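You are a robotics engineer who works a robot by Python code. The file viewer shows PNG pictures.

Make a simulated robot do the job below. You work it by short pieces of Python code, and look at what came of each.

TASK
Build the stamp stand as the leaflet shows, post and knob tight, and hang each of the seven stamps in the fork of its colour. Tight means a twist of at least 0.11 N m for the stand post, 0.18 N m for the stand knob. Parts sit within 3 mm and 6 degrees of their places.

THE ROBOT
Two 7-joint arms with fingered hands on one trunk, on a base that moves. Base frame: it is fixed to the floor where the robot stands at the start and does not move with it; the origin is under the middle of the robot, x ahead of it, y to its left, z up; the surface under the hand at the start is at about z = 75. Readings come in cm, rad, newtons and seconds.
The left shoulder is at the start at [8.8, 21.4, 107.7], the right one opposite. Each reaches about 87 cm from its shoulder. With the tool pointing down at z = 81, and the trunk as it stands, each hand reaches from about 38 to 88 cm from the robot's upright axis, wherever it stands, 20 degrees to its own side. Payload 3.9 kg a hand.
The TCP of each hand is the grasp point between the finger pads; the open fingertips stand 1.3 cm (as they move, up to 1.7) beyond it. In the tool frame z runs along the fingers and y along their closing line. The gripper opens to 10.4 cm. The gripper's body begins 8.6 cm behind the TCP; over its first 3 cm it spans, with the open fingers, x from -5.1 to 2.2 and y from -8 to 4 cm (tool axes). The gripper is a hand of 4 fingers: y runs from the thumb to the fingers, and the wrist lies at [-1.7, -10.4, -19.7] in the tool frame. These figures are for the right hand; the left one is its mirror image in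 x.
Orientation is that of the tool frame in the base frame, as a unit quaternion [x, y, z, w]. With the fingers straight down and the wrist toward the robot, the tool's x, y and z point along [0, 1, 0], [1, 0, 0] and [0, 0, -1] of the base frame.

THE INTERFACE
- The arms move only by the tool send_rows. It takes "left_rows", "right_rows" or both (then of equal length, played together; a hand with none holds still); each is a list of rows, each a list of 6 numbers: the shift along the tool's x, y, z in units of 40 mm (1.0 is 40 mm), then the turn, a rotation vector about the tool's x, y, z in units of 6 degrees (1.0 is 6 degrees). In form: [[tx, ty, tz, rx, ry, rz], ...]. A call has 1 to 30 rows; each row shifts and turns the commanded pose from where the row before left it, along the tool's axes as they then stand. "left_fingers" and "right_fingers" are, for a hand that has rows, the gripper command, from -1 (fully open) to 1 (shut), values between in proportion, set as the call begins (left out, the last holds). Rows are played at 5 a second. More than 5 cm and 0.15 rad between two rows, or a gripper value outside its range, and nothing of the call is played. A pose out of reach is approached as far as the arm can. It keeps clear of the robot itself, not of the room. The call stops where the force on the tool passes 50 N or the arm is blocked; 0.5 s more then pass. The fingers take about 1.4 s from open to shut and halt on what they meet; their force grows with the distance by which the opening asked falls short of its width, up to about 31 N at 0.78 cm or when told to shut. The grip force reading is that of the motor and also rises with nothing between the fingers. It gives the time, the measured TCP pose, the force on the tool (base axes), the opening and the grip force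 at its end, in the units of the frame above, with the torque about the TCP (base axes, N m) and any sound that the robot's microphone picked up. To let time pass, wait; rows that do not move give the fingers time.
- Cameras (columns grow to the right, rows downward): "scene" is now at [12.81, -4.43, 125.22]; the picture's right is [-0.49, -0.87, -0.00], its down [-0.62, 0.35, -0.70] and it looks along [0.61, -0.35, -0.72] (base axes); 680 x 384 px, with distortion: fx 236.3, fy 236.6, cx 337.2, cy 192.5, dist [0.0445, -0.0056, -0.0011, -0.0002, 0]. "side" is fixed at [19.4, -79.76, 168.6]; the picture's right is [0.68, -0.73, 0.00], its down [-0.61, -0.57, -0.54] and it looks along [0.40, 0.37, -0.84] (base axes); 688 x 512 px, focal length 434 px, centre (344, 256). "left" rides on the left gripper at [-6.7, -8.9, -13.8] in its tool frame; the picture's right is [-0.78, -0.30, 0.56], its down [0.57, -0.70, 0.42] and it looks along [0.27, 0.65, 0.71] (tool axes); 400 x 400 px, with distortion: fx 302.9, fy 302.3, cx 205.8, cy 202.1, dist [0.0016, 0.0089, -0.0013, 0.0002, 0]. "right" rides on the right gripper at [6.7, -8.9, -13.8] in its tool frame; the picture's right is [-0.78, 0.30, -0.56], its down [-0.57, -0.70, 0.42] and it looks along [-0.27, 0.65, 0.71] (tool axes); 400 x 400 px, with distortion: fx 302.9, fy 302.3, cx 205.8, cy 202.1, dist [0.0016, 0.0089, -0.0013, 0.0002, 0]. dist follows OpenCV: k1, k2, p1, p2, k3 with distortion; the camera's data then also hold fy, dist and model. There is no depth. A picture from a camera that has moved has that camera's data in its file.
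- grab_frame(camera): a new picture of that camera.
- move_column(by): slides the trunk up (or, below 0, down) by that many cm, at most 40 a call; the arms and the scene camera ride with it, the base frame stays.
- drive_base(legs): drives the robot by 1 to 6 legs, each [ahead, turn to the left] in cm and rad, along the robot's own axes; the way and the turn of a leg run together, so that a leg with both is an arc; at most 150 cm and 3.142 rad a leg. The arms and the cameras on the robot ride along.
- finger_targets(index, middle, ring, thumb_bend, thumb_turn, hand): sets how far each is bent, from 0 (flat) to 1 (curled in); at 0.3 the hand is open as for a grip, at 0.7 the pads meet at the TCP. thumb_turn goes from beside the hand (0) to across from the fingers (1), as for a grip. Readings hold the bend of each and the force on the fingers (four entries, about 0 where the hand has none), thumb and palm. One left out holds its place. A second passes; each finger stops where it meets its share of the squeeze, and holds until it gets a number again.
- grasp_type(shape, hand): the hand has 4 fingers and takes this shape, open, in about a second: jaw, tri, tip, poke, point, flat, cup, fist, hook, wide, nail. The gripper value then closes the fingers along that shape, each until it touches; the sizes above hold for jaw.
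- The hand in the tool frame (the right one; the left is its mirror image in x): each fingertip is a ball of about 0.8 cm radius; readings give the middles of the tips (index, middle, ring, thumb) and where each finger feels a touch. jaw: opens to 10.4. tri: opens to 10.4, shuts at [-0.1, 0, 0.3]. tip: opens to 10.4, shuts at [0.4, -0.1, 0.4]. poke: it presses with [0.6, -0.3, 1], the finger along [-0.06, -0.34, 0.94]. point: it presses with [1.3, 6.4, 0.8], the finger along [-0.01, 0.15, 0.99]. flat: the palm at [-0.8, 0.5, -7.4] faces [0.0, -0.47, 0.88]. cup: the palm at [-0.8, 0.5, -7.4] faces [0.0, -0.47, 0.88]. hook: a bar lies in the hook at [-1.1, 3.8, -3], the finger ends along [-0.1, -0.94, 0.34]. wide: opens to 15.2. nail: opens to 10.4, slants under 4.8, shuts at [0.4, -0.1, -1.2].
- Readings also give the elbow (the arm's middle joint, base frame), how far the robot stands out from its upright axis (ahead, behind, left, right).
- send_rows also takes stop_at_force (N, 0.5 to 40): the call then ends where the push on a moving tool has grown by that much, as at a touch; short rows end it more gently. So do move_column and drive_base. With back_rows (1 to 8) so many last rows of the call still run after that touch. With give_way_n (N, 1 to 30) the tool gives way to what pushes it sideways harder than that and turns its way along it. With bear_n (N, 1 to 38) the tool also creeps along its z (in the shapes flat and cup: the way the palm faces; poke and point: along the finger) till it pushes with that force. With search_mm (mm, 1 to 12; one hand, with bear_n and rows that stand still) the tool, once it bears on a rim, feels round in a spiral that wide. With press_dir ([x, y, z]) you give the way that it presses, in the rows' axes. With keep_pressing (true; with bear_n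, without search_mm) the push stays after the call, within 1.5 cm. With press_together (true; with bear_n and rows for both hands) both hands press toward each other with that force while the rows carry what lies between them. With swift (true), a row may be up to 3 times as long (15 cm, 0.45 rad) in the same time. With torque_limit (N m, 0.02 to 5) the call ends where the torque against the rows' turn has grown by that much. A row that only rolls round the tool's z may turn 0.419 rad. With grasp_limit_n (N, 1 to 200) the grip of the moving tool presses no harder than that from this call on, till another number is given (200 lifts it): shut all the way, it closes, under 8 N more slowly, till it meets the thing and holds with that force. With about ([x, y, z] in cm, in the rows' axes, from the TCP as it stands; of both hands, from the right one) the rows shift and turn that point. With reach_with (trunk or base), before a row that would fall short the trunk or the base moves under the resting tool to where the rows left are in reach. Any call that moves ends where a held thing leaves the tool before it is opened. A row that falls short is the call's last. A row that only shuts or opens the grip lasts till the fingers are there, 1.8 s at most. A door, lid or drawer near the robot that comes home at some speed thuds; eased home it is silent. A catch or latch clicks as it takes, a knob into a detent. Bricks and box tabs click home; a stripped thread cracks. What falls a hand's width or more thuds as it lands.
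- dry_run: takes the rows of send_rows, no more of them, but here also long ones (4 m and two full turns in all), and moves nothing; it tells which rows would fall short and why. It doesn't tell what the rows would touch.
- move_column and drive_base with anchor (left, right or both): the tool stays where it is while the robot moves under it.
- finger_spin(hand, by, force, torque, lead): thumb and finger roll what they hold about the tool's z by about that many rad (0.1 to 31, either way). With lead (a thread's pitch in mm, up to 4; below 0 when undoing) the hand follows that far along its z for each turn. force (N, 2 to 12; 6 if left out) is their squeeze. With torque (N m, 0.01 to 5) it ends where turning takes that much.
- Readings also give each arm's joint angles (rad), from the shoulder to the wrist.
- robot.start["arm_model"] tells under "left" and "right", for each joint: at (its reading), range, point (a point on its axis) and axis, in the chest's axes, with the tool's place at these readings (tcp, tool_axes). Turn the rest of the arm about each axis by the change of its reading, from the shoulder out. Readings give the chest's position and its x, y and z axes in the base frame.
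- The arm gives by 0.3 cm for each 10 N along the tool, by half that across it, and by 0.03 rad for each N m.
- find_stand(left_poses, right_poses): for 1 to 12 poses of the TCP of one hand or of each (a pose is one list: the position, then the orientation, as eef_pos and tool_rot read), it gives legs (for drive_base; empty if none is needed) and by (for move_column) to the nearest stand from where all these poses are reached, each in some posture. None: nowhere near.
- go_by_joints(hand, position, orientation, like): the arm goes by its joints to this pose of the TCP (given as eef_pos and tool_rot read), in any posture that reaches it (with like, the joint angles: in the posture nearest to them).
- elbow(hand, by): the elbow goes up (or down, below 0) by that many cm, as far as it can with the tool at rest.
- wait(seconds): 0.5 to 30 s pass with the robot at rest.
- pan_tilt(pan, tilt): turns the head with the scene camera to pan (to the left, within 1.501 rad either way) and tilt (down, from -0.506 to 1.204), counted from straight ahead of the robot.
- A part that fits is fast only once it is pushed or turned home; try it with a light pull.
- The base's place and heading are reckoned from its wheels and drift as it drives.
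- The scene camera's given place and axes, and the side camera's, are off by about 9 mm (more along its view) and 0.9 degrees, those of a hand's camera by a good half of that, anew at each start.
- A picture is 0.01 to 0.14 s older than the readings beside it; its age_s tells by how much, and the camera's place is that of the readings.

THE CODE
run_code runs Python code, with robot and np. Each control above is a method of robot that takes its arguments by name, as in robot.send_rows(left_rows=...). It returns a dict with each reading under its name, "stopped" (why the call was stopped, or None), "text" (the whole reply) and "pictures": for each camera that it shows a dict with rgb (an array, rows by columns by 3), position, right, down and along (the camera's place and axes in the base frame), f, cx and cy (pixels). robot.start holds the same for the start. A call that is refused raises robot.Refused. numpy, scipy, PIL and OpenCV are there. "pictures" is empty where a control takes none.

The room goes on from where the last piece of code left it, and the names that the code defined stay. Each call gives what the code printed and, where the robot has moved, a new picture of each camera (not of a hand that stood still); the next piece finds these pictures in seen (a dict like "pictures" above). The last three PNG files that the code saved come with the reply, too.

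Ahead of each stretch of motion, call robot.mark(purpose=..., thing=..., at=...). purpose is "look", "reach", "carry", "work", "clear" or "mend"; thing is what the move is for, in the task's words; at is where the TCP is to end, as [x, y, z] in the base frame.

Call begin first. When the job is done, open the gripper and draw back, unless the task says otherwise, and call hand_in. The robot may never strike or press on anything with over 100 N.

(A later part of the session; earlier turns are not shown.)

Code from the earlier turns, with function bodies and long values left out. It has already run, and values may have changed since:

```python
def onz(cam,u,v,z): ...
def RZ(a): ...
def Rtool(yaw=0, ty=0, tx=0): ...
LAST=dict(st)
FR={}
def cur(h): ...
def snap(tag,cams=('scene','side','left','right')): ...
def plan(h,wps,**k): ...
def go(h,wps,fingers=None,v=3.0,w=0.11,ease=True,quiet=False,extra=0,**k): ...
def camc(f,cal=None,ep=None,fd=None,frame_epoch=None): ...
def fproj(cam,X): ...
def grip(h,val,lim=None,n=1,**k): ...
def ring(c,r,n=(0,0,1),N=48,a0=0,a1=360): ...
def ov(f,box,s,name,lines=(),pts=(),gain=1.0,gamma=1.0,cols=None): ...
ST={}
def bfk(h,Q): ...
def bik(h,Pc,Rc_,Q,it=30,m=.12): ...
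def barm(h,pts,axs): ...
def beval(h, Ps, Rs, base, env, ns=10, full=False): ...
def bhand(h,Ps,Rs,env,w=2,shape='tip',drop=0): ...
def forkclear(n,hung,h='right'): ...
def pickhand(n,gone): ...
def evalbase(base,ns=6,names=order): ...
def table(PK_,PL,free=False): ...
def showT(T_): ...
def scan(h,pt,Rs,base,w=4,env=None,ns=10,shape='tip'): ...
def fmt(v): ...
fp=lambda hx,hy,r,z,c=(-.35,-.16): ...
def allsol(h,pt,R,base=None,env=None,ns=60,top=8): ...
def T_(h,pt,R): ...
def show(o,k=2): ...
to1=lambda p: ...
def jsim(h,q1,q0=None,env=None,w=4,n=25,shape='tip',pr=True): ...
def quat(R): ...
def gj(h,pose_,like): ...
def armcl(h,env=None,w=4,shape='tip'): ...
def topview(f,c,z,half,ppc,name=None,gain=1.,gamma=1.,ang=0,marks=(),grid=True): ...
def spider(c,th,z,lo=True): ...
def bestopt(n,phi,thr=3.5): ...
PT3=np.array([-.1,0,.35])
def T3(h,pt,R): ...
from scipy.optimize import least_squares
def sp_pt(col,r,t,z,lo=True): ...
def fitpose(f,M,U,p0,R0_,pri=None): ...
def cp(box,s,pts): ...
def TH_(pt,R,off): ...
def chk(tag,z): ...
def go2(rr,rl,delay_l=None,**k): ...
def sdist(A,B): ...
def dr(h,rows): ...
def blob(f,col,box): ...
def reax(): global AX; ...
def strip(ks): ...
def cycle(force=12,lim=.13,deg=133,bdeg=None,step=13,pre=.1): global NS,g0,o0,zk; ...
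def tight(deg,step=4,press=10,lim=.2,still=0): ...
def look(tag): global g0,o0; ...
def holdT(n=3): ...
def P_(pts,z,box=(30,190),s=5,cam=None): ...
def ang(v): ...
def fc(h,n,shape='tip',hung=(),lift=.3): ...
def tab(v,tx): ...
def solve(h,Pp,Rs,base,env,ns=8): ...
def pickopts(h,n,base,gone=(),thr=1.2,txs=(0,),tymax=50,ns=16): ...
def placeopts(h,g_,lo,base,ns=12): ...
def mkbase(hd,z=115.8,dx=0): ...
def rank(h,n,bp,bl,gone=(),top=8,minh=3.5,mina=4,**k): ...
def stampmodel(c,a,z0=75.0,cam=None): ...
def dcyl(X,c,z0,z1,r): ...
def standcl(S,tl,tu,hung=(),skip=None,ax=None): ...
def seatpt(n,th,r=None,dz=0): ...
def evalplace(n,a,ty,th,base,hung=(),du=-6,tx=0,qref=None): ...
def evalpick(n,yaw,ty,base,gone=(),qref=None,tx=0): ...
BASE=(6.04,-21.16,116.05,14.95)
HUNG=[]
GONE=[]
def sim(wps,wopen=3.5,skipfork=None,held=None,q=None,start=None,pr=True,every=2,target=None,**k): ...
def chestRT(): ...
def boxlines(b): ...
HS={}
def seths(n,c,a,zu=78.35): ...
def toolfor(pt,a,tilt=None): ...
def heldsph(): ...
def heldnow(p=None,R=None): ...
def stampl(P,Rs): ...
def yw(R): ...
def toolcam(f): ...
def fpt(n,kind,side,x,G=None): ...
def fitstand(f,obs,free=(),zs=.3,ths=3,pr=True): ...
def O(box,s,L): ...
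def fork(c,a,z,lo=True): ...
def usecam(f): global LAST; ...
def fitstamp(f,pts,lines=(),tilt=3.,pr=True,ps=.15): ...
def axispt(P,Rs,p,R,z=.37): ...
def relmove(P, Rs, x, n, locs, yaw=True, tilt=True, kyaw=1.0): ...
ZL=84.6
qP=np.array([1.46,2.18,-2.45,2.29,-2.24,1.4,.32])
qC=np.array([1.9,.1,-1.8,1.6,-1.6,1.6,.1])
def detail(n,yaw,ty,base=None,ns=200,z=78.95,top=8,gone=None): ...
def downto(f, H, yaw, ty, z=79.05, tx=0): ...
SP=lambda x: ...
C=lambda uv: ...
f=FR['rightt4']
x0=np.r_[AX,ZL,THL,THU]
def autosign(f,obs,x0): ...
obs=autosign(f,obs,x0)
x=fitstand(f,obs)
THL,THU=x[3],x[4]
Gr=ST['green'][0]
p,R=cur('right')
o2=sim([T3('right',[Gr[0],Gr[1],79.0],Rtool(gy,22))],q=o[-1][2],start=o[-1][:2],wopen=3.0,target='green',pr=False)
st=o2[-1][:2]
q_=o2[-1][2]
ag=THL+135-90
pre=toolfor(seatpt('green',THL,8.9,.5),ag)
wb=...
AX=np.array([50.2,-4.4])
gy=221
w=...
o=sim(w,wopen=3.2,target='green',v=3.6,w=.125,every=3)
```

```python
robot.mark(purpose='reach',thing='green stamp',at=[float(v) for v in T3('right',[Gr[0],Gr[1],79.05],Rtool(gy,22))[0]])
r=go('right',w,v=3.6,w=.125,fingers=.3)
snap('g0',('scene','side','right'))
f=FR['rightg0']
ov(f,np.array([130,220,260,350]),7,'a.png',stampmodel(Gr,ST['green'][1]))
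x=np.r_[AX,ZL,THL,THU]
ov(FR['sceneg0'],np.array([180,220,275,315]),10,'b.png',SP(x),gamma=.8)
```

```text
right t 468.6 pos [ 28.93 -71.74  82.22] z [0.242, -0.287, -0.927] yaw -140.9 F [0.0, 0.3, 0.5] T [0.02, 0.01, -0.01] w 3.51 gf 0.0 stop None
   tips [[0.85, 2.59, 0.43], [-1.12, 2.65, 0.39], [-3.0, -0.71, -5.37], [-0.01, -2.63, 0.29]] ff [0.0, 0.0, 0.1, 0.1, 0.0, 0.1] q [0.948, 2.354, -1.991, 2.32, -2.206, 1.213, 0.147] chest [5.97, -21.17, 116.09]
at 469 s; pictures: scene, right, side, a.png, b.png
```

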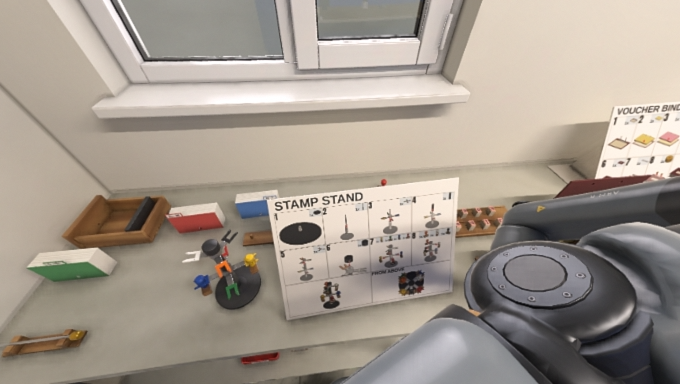

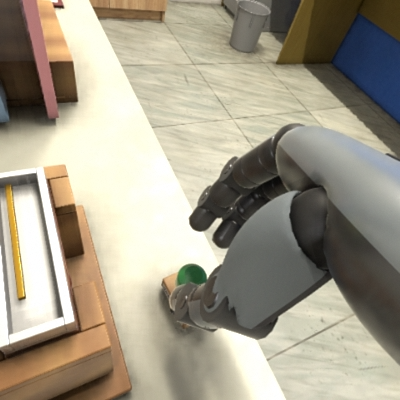

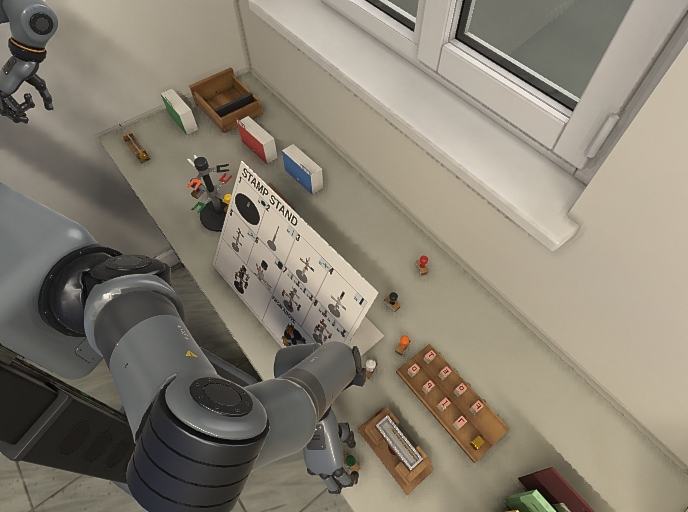

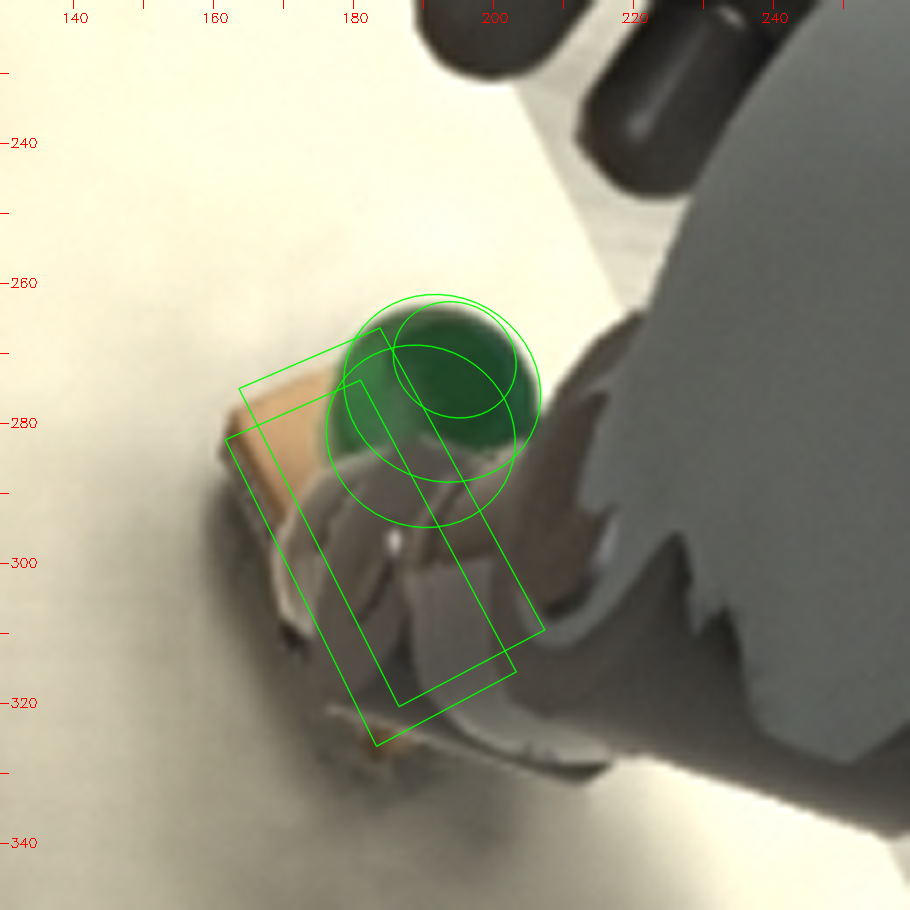

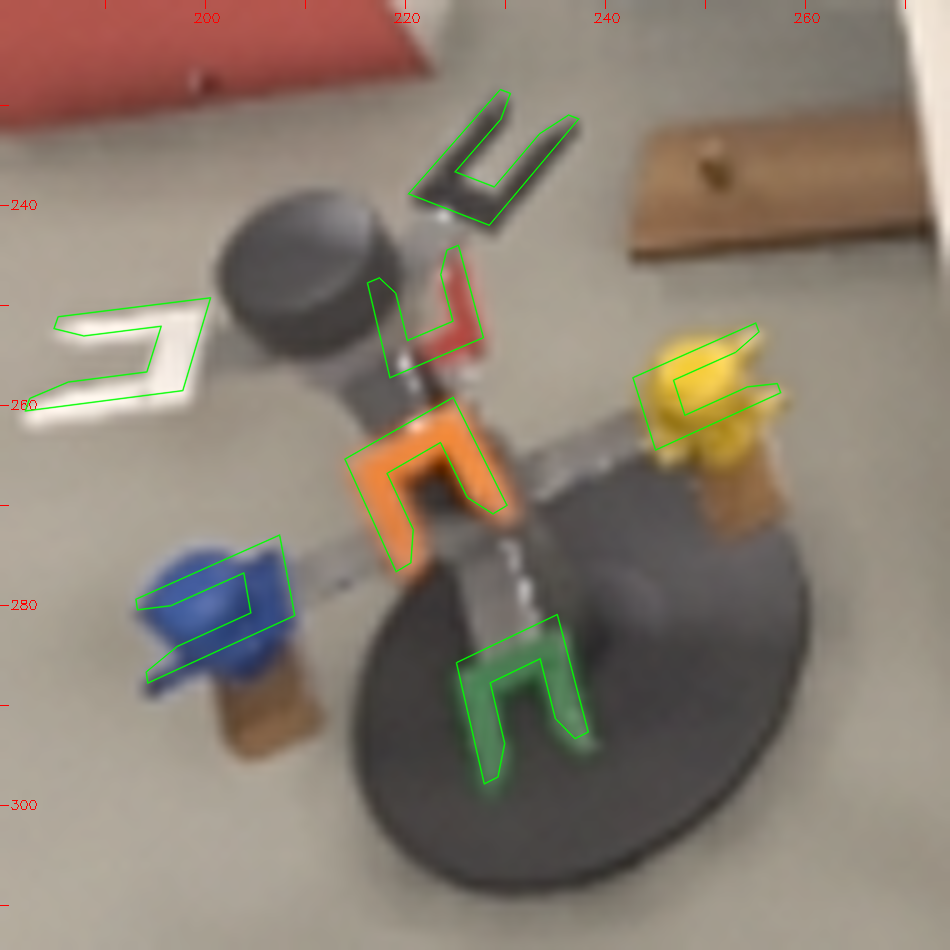

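```python
c=camc(f); m=fproj(c,np.array([[Gr[0],Gr[1],80.1]]))[0]
G1=onz(c,m[0]-.7,m[1]+2.2,80.1); print(G1,Gr,toolcam(f)[0],cur('right')[0])
w2=[downto(f,G1,gy,22)]
o=sim(w2,wopen=3.0,target='green',v=1.2,pr=False)
r=go('right',w2,v=1.2,fingers=.38)
snap('g1',('right',))
f=FR['rightg1']; pc,Rc=toolcam(f)
ov(f,np.array([145,210,255,325]),8,'a.png',stampmodel(G1,ST['green'][1]),pts=[pc+Rc@np.array(t) for t in LAST['right_fingertips']])
print('pinch',pc+Rc@PT3)
```

```text
[ 29.21 -71.58  80.1 ] [ 29.09 -71.69  79.2 ] [ 29.07 -71.58  82.22] [ 28.93 -71.74  82.22]
5 rows; max err 0.02 minq2 2.22 arm 6.8 leaf hand 2.8 table stand 47.6 fyellow obj 99.0 
right t 469.8 pos [ 28.95 -71.55  79.53] z [0.246, -0.288, -0.926] yaw -139.2 F [-0.6, 0.5, -0.2] T [0.03, 0.04, 0.01] w 3.19 gf 0.0 stop None
   tips [[0.86, 2.43, 0.36], [-1.12, 2.31, 0.35], [-3.0, -0.71, -5.37], [-0.02, -2.53, 0.26]] ff [0.1, 0.0, 0.0, 0.1, 0.1, 0.1] q [0.932, 2.218, -2.04, 2.271, -2.265, 1.187, 0.255] chest [5.98, -21.16, 116.09]
pinch [ 29.09 -71.48  79.07]
at 470 s; pictures: scene, right, side, a.png
```

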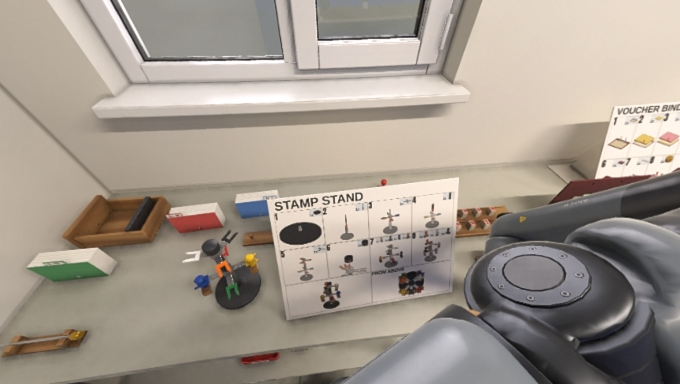

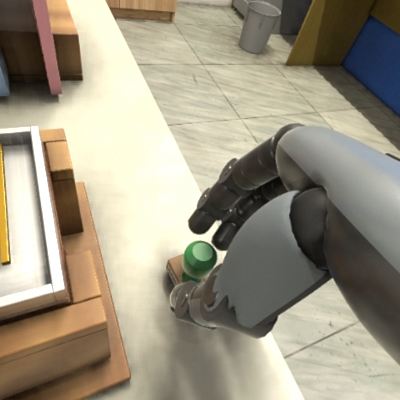

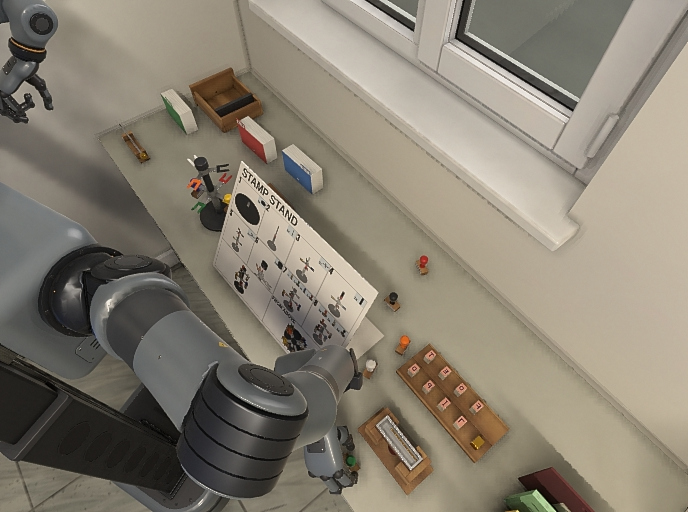

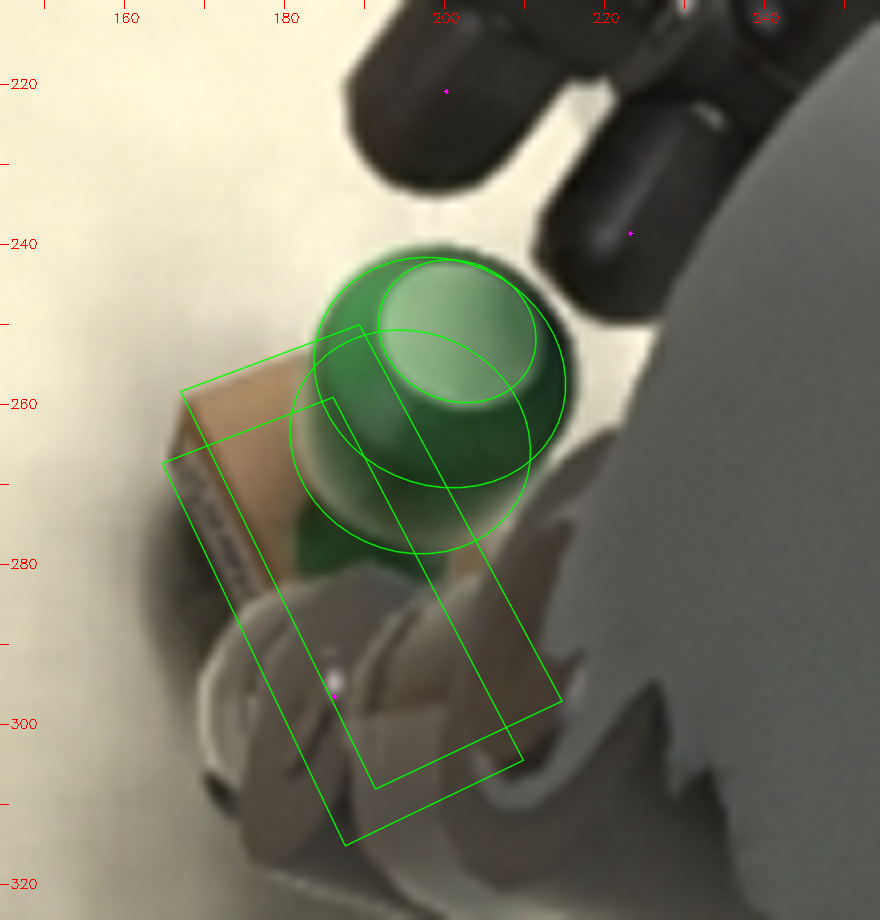

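```python
r=grip('right',1,7.5,n=6); print(LAST['right_touch'])
snap('g2',('right',))
f=FR['rightg2']; pc,Rc=toolcam(f)
HS['p']=Rc.T@(np.r_[G1[:2],78.35]-pc); HS['R']=Rc.T@RZ(87); HS['n']='green'; print(HS['p'],axispt(*heldnow(pc,Rc),pc,Rc))
ov(f,np.array([145,220,245,325]),9,'a.png',stampl(*heldnow(pc,Rc)))
GONE.append('green'); p,R=cur('right')
ag=THL+135-90
pre=toolfor(seatpt('green',THL,8.9,.5),ag); print(pre[0],yw(pre[1]))
wb=[(p+[0,0,3.5],Rtool(gy-2,22)),(np.array([31.,-70.3,89.]),Rtool(210,21)),(np.array([37,-58,97.]),Rtool(199,14)),(np.array([42,-35,100.]),Rtool(192,6)),(np.array([40.5,-17,96.5]),Rtool(212,11)),(np.array([39,-8.3,90.5]),Rtool(233,20)),pre]
ob=sim(wb,wopen=1.2,held=heldsph(),v=3.6,w=.125,every=3)
```

```text
right t 472.1 pos [ 28.95 -71.52  79.56] z [0.246, -0.286, -0.926] yaw -139.4 F [0.5, 0.7, -0.4] T [0.0, -0.01, 0.01] w 0.87 gf 6.8 stop None
   tips [[0.81, 1.17, 0.48], [-1.07, 1.01, 0.29], [-2.95, -0.62, -6.3], [-0.15, -1.68, 0.25]] ff [5.8, 2.3, 0.0, 0.0, 7.7, 0.1] q [0.934, 2.222, -2.04, 2.272, -2.265, 1.187, 0.253] chest [5.98, -21.16, 116.09]
[[0.58, 0.66, 0.35], [-0.73, 0.6, 0.47], None, [0.06, -1.17, 0.39]]
[-0.24 -0.02  1.11] [ 0.07 -0.02  0.37]
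[41.41 -6.57 86.22] 238.38256096424254
[ 29.  -71.5  80.7] [ 0.94  2.27 -2.02  2.3  -2.24  1.2   0.21] e0.0 arm 7.5 leaf hand 3.9 stick st 47.7 fyellow obj 3.9 stickb
[ 31.3 -70.1  89.5] [ 1.02  2.52 -1.78  2.35 -1.91  1.44  0.  ] e0.0 arm 9.5 leaf hand 5.7 stick st 48.1 forange obj 3.6 stick
[ 35.5 -62.2  95.5] [ 1.16  2.4  -1.57  2.34 -1.58  1.77  0.12] e0.0 arm 8.7 leaf hand 7.1 leaf st 44.4 forange obj 6.3 leaf
[ 38.7 -52.6  98.2] [ 1.25  2.1  -1.47  2.29 -1.3   1.9   0.46] e0.0 arm 8.8 leaf hand 5.8 leaf st 39.0 fblack obj 4.9 leaf
[ 41.3 -42.2  99.7] [ 1.33  1.73 -1.41  2.18 -1.08  1.89  0.79] e0.0 arm 9.5 leaf hand 5.1 leaf st 31.9 forange obj 4.4 leaf
[ 41.9 -31.7  99.8] [ 1.4   1.35 -1.4   2.06 -0.99  1.83  1.03] e0.0 arm 9.9 leaf hand 5.6 leaf st 22.7 forange obj 4.9 leaf
[ 41.  -21.1  97.8] [ 1.49  0.88 -1.45  1.84 -1.03  1.84  1.12] e0.0 arm 9.2 leaf hand 6.5 leaf st 13.1 forange obj 5.8 leaf
[ 39.6 -11.8  93.9] [ 1.58  0.42 -1.53  1.54 -1.14  1.9   1.03] e0.0 arm 9.2 leaf hand 8.2 leaf st 4.5 forange obj 5.5 forange
[40.7 -6.8 87.3] [ 1.6   0.12 -1.66  1.24 -1.31  1.91  0.8 ] e0.0 arm 8.3 leaf hand 7.7 leaf st 2.1 fgreen obj 1.8 fgreen
[41.4 -6.6 86.2] [ 1.6   0.1  -1.68  1.2  -1.33  1.9   0.76] e0.0 arm 8.0 leaf hand 7.3 leaf st 0.8 fgreen obj 1.3 fgreen
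26 rows; max err 0.01 minq2 0.10 arm 7.5 leaf hand 3.9 stick stand 0.8 fgreen obj 1.3 fgreen
at 472 s; pictures: scene, right, side, a.png
```

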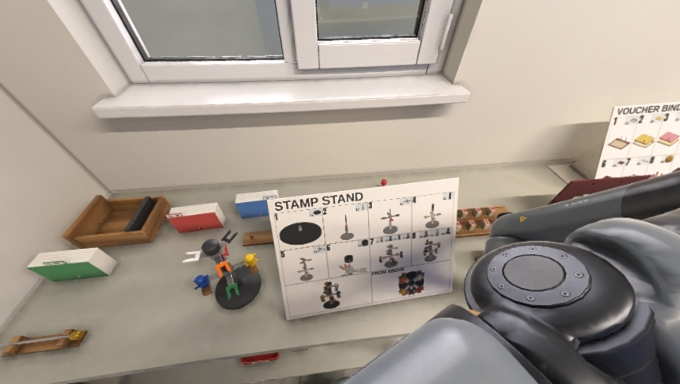

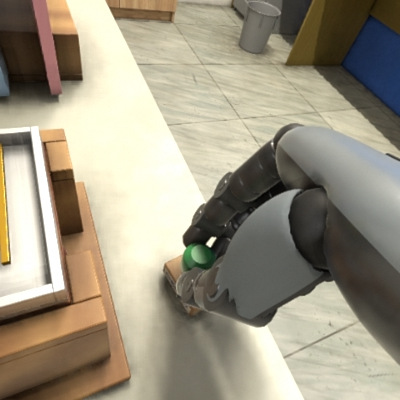

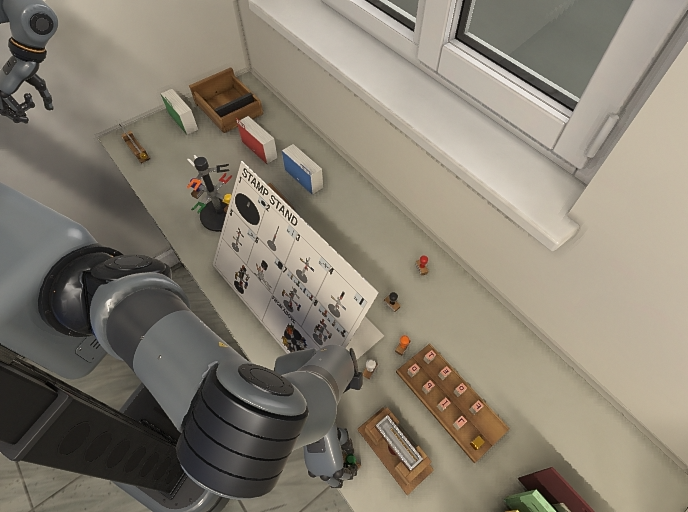

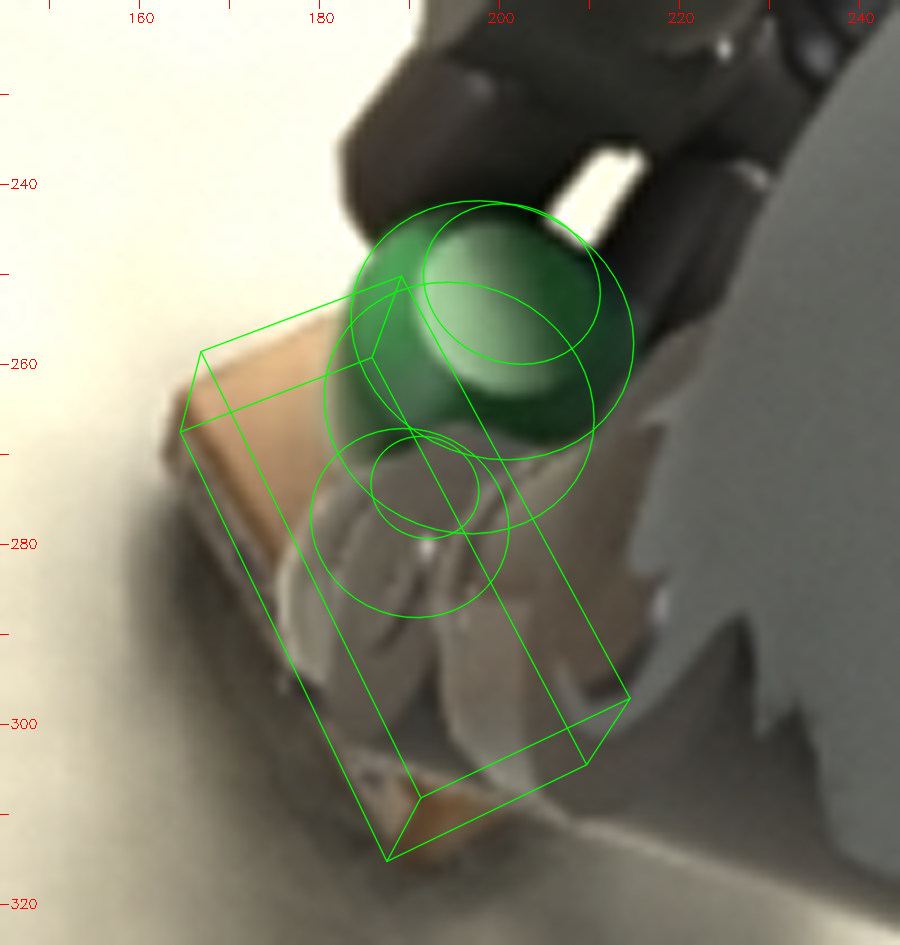

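```python
TC=toolcam(f); C=lambda uv: cp((145,220),9,[uv])[0]
print(np.round([fproj(camc(f),(heldnow(*TC)[1]@np.array(m)+heldnow(*TC)[0])[None])[0] for m in [(1.87,.87,-1.95),(1.87,-.87,-1.95),(-1.87,.87,-1.95),(-1.87,-.87,-1.95)]]))
P,Rs=fitstamp(f,[((0,0,1.75),C((500,310))),((-1.87,-.87,-1.95),C((176,388))),((-1.87,-.87,-3.35),C((160,465))),((1.87,-.87,-3.35),C((412,868)))],[((-1.87,-.87,-1.95),(-1.87,.87,-1.95),C((335,315))),((-1.87,-.87,-1.95),(1.87,-.87,-1.95),C((278,555)))],ps=.1,tilt=4)
print(P,Rs[:,2],np.degrees(np.arctan2(Rs[1,0],Rs[0,0])))
HS['p']=TC[1].T@(P-TC[0]); HS['R']=TC[1].T@RZ(np.degrees(np.arctan2(Rs[1,0],Rs[0,0])))
pre=toolfor(seatpt('green',THL,8.9,.5),ag); print(pre[0],yw(pre[1]))
wb[-1]=pre; wb[-2]=(wb[-2][0],Rtool(yw(pre[1])-5,20))
ob=sim(wb,wopen=1.2,held=heldsph(),v=3.6,w=.125,every=6)
rows=plan('right',wb,v=3.6,w=.125); print(robot.dry_run(right_rows=rows[:30])['text'][:100])
for a in (36,40): evalplace('green',a,22,THL,BASE,HUNG,du=THU-THL,qref=qC)
```

```text
[[215. 297.]
 [191. 308.]
 [189. 250.]
 [167. 259.]]
dP [ 0.09  0.07 -0.14] dR [-0.3  0.9  6.1] sd [0.04 0.03 0.08] [0.4 0.5 0.6] res [-0.1 -0.2  0.4  0.2  0.   0.2 -0.2  1.5  1.5  0.9]
[ 29.29 -71.51  78.21] [0.01 0.01 1.  ] 93.05990406268545
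[41.35 -6.64 86.35] 232.32265690155708
[ 29.  -71.5  80.7] [ 0.94  2.27 -2.02  2.29 -2.24  1.2   0.21] e0.0 arm 7.5 leaf hand 3.9 stick st 47.7 fyellow obj 3.7 stickb
[ 35.4 -62.4  95.4] [ 1.15  2.41 -1.57  2.34 -1.58  1.76  0.12] e0.0 arm 8.8 leaf hand 7.2 leaf st 44.5 forange obj 6.3 leaf
[ 41.2 -42.7  99.6] [ 1.32  1.75 -1.41  2.19 -1.09  1.9   0.78] e0.0 arm 9.4 leaf hand 5.1 leaf st 32.2 forange obj 4.3 leaf
[ 41.1 -21.9  98. ] [ 1.49  0.91 -1.44  1.87 -1.03  1.84  1.12] e0.0 arm 9.2 leaf hand 6.5 leaf st 13.9 forange obj 5.7 leaf
[40.6 -6.9 87.4] [ 1.59  0.13 -1.66  1.22 -1.27  1.91  0.86] e0.0 arm 7.8 leaf hand 7.8 leaf st 2.2 fgreen obj 1.8 fgreen
[41.4 -6.6 86.4] [ 1.58  0.1  -1.68  1.17 -1.29  1.9   0.82] e0.0 arm 7.4 leaf hand 7.4 leaf st 0.9 fgreen obj 1.3 fgreen
26 rows; max err 0.01 minq2 0.10 arm 7.4 leaf hand 3.9 stick stand 0.9 fgreen obj 1.3 fgreen
every row is in reach
right fingertips at the last pose, as now bent (base frame): [[41.3, -8.1, 85.
  green a 36 ty 22 th 59 phi 194 yaw 230: stand 1.4 hub env 6.8 leaf arm 8.2 [ 1.65  0.07 -1.79  1.02 -1.2   1.87  0.69]
  green a 40 ty 22 th 59 phi 194 yaw 234: stand 1.6 hub env 6.7 leaf arm 8.8 [ 1.67  0.07 -1.8   1.05 -1.21  1.86  0.65]
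at 472 s; pictures: scene, side
```

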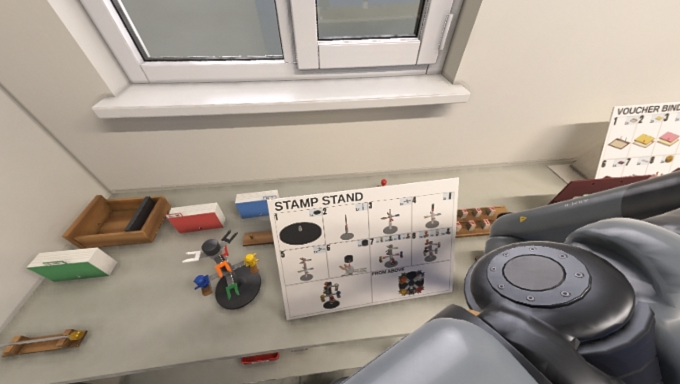

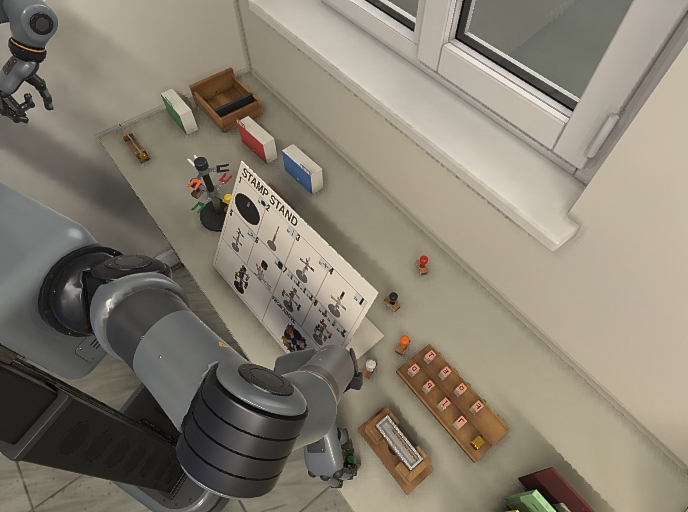

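```python
fb=FR['rightb1']; cb=camc(fb); U=cp((130,170),7,[(93,240),(280,482),(409,424),(268,541),(92,302),(298,95)])
def res(v):
    L,W,H=v[3:6]; M=np.array([(-L,-W,H),(L,-W,H),(L,W,H),(L,-W,0),(-L,-W,0),(0,0,5.1)])
    return (fproj(cb,M@RZ(v[2]).T+np.r_[v[:2],75.])-U).ravel()
s=least_squares(res,[29.1,-71.7,87,1.87,.87,1.4]); print(s.x,s.fun.round(1))
BL,BW=1.82,.86
P,Rs=fitstamp(f,[((0,0,1.75),C((500,310))),((-BL,-BW,-1.95),C((176,388))),((-BL,-BW,-3.35),C((160,465))),((BL,-BW,-3.35),C((412,868)))],[((-BL,-BW,-1.95),(-BL,BW,-1.95),C((335,315))),((-BL,-BW,-1.95),(BL,-BW,-1.95),C((278,555)))],ps=.1,tilt=4)
print(P)
cm=camc(f)['position']; P=cm+(P-cm)*(78.35-cm[2])/(P[2]-cm[2]); print(P,axispt(P,Rs,*TC))
```

```text
[ 29.1  -71.7   86.34   1.84   0.82   1.18] [ 0.5 -0.   0.1  0.6 -0.2 -0.6 -0.1  0.2 -0.1 -0.1 -0.2 -0.2]
dP [0.02 0.01 0.03] dR [-0.7  0.8  0.4] sd [0.04 0.03 0.08] [0.4 0.5 0.6] res [-0.1  0.   0.7  1.   0.1  0.8 -1.1 -0.4  0.8  0.8]
[ 29.31 -71.51  78.24]
[ 29.36 -71.47  78.35] [ 0.08 -0.22  0.37]
at 472 s; pictures: none, as the robot has not moved
```

```python
BL,BW,BT=1.84,.82,-2.15
def stampl(P,Rs):
    B=np.array([(BL,BW),(-BL,BW),(-BL,-BW),(BL,-BW),(BL,BW)])
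    L=[np.c_[B,np.full(5,z)] for z in (-3.35,BT)]+[ring(np.r_[0,0,z],r_) for z,r_ in ((0,.95),(1.15,1.),(1.75,.58),(-1.35,.4))]
    L+=[np.array([(x,y,-3.35),(x,y,BT)]) for x in (-BL,BL) for y in (-BW,BW)]
    return [l@Rs.T+P for l in L]
HS['p']=TC[1].T@(P-TC[0]); HS['R']=TC[1].T@RZ(93.2)
pre=toolfor(seatpt('green',THL,8.9,.55),ag); wb[-1]=pre
robot.mark(purpose='carry',thing='green stamp',at=[float(v) for v in toolfor(seatpt('green',THL,5.3,.3),ag)[0]])
r=go('right',wb,v=3.6,w=.125)
print(LAST['right_touch'])
snap('g3',('scene','side','right'))
f=FR['rightg3']; P,Rs=heldnow(*toolcam(f))
x=np.r_[AX,ZL,THL,THU]
ov(f,np.array([110,225,230,330]),8,'a.png',gamma=.7)
ov(f,np.array([0,100,240,400]),4,'b.png',SP(x)+stampl(P,Rs),gamma=.8)
u=fproj(camc(FR['sceneg3']),P[None])[0].astype(int)
ov(FR['sceneg3'],np.array([u[0]-45,u[1]-55,u[0]+45,u[1]+35]),11,'c.png',stampl(P,Rs)+SP(x))
```

```text
right t 477.8 pos [41.2  -6.65 85.97] z [0.298, -0.235, -0.925] yaw -127.4 F [-0.8, -0.1, -1.0] T [-0.01, -0.01, 0.04] w 0.79 gf 7.4 stop None
   tips [[0.81, 1.17, 0.48], [-1.11, 1.0, 0.36], [-2.94, -0.32, -6.4], [0.03, -1.73, 0.38]] ff [7.3, 1.4, 0.0, 0.1, 7.9, 0.0] q [1.698, 0.075, -1.829, 1.173, -1.126, 1.798, 0.78] chest [5.92, -21.09, 116.25]
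[[0.7, 0.75, 0.49], [-0.68, 0.6, 0.59], None, [-0.02, -1.1, 0.41]]
at 478 s; pictures: scene, right, side, a.png, b.png, c.png
```

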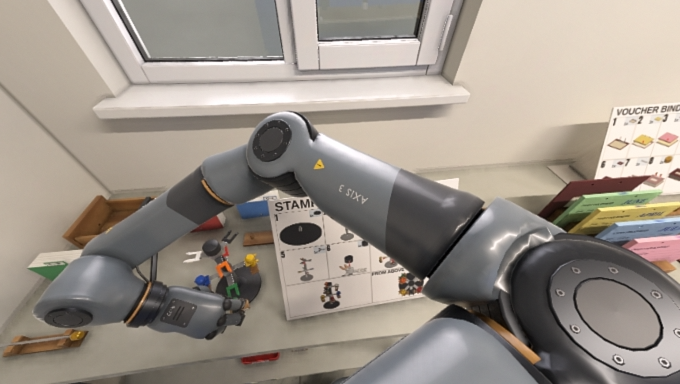

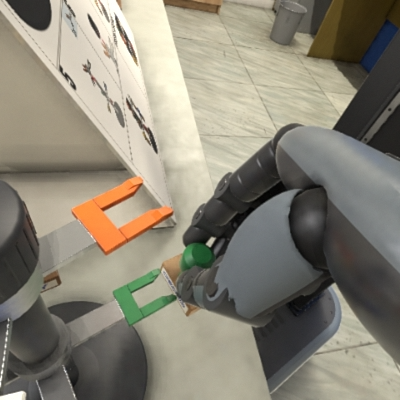

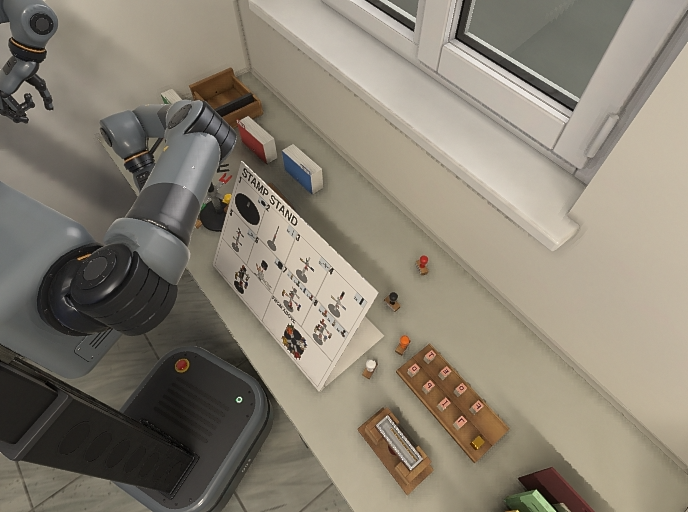

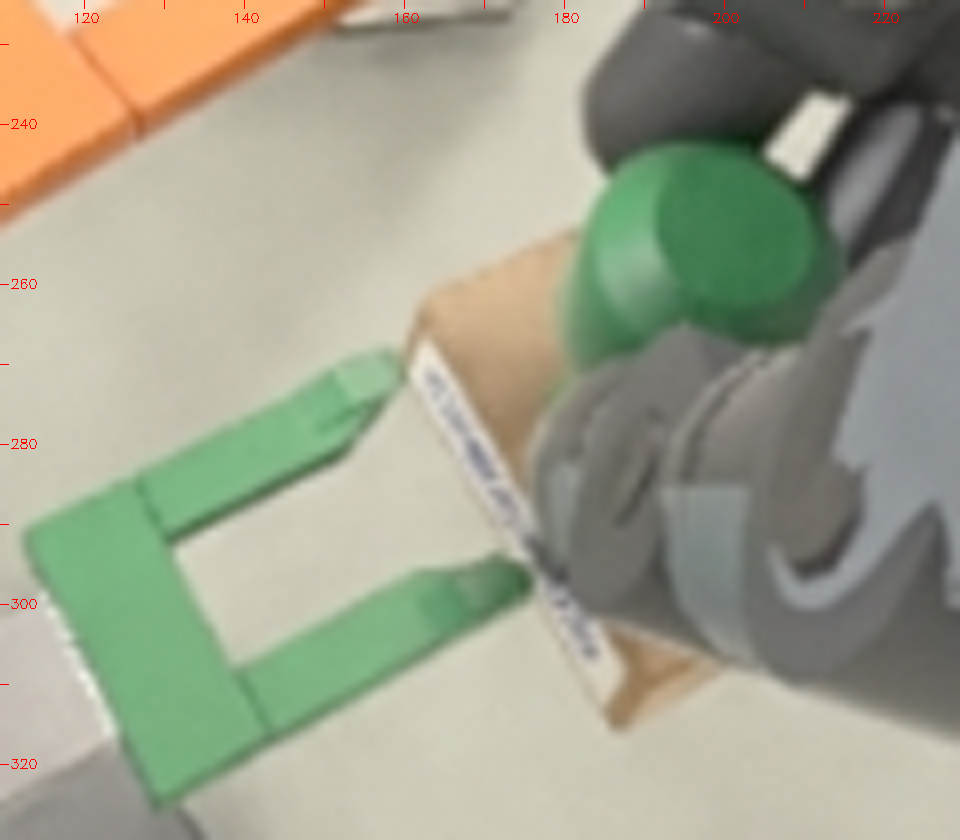

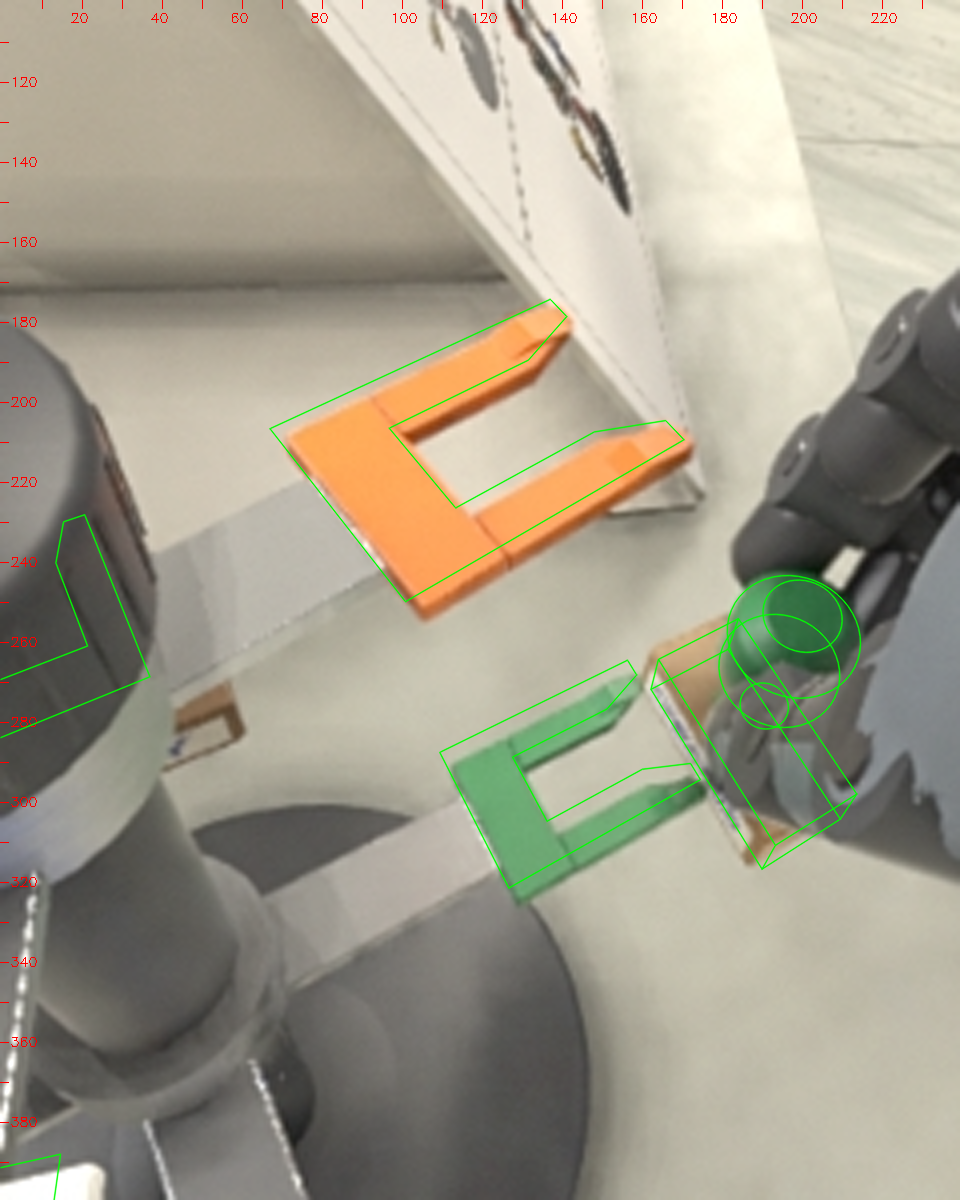

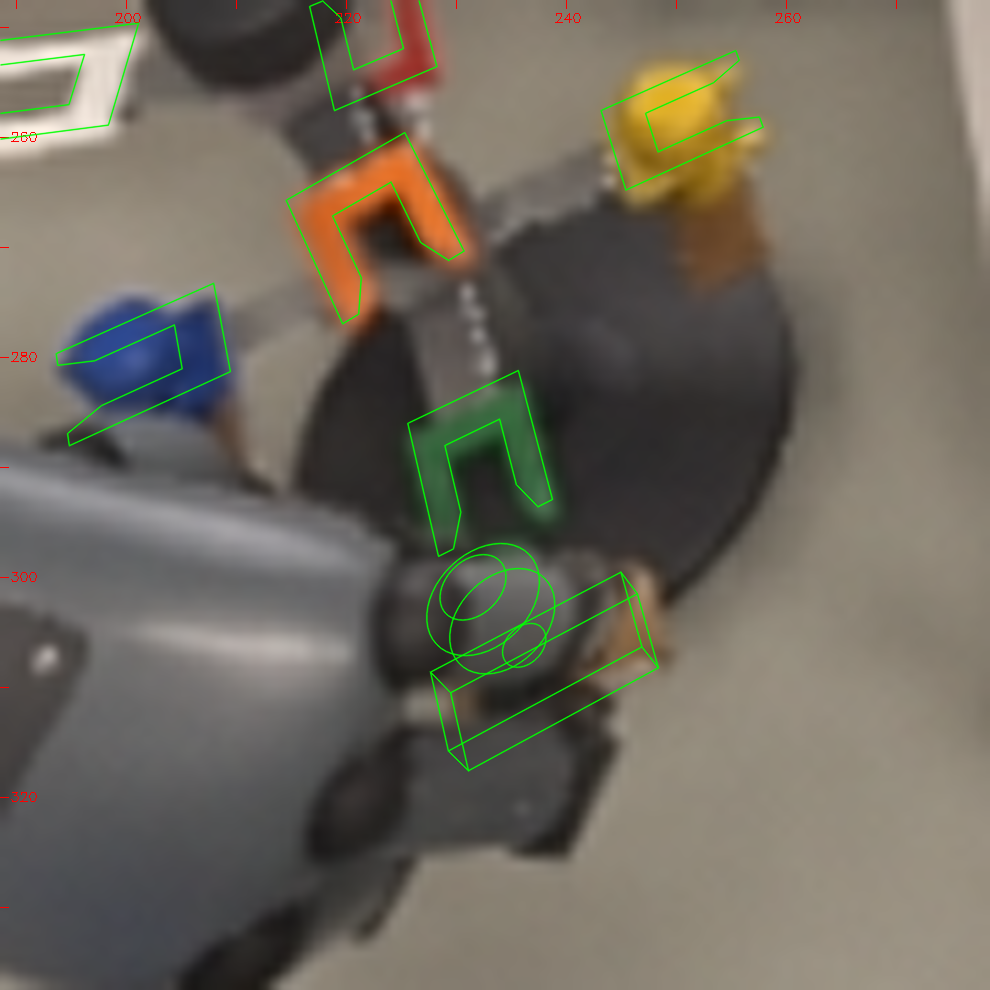

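```python
obs=O((110,225),8,[('green','b',1,(23,530)),('green','b',-1,(158,798)),('green','s',1,(135,478)),('green','s',-1,(268,728)),('green','sg',-1,(235,672)),('green','sg',1,(165,530)),('orange','s',-1,(139,120))])
obs+=O((0,100),4,[('orange','b',1,(286,436)),('orange','b',-1,(424,607)),('orange','s',1,(371,397)),('orange','sg',-1,(476,515)),('white','b',1,(101,1165))])
obs=autosign(f,obs,x); x=fitstand(f,obs); TC=toolcam(f); C=lambda uv: cp((110,225),8,[uv])[0]
P,Rs=fitstamp(f,[((0,0,1.75),C((735,232))),((-BL,-BW,BT),C((420,305))),((-BL,-BW,-3.35),C((402,368))),((BL,-BW,-3.35),C((616,733))),((BL,-BW,BT),C((640,678)))],[((-BL,-BW,BT),(-BL,BW,BT),C((575,230))),((BL,-BW,-3.35),(BL,BW,-3.35),C((725,668)))],ps=.08,tilt=5)
F_=RZ(x[3]+135).T
print(F_@(P-x[:3]),F_@Rs[:,2],F_@Rs[:,0],axispt(P,Rs,*TC))
print([ (F_@(TC[0]+TC[1]@np.array(t)-x[:3])).round(2) for t in LAST['right_fingertips']])
ov(f,np.array([110,225,230,330]),8,'a.png',stampl(P,Rs)+SP(x),gamma=.7)
```

```text
x [50.06 -4.27 84.54 59.28 54.4 ] sd [0.01 0.01 0.02 0.19 0.15] res [ 0.5 -0.8  0.7 -0.2  0.3 -1.1  1.1  0.6  0.6 -1.1  0.8  0.5 -0.2 -0.4 -0.3  0.8  0.1  0.7 -0.4  0.2 -1.2  0.1 -0.4 -0.1]
dP [ 0.03 -0.04 -0.  ] dR [-1.4 -2.9 -0.8] sd [0.03 0.03 0.06] [0.4 0.5 0.5] res [-0.6 -0.6  0.4 -0.  -0.5 -1.  -0.7 -0.3  1.6  1.9 -0.9  0.9]
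[8.75 0.04 0.24] [ 0.04 -0.04  1.  ] [ 0.   -1.   -0.04] [ 0.09 -0.18  0.37]
[array([9.4 , 1.4 , 1.23]), array([10.4 , -0.14,  0.61]), array([11.97, -4.33,  6.15]), array([ 7.59, -1.  ,  1.  ])]
at 478 s; pictures: a.png
```

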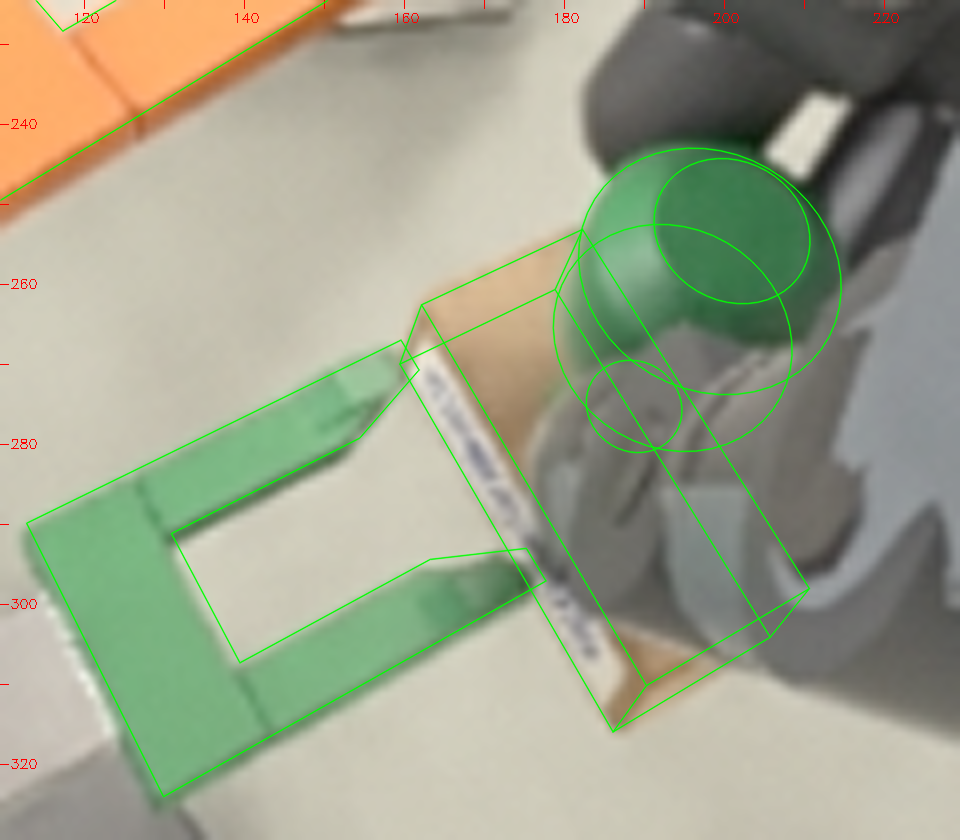

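```python
HS['p']=TC[1].T@(P-TC[0]); HS['R']=TC[1].T@Rs
w=relmove(P,Rs,x,'green',[(8.0,0,.55),(6.4,0,.52)],tilt=False,kyaw=.8)
o=sim(w,wopen=1.2,skipfork='green',v=.8,pr=False)
r=go('right',w,v=.8,stop_at_force=3.5)
print(LAST['right_touch'])
snap('g4',('right',))
f=FR['rightg4']; P,Rs=heldnow(*toolcam(f))
ov(f,np.array([110,225,230,330]),8,'a.png',gamma=.7)
ov(f,np.array([0,130,240,400]),4,'b.png',gamma=.9)
print(F_@(P-x[:3]))
```

```text
turn -0.0 tilt 3.3
6 rows; max err 0.01 minq2 0.07 arm 9.7 leaf hand 7.2 leaf stand 2.3 forange obj 99.0 
right t 479.6 pos [43.6  -6.06 86.17] z [0.299, -0.236, -0.925] yaw -127.5 F [-0.6, 0.4, -1.2] T [-0.03, 0.01, -0.04] w 0.79 gf 7.8 stop None
   tips [[0.81, 1.17, 0.48], [-1.11, 1.0, 0.36], [-2.94, -0.32, -6.4], [0.03, -1.73, 0.38]] ff [7.2, 1.5, 0.1, 0.0, 7.9, 0.0] q [1.7, 0.065, -1.838, 1.089, -1.134, 1.822, 0.709] chest [5.95, -21.12, 116.25]
[[0.59, 0.73, 0.55], [-0.68, 0.58, 0.53], None, [0.04, -1.05, 0.38]]
[6.48 0.   0.58]
at 480 s; pictures: scene, right, side, a.png, b.png
```

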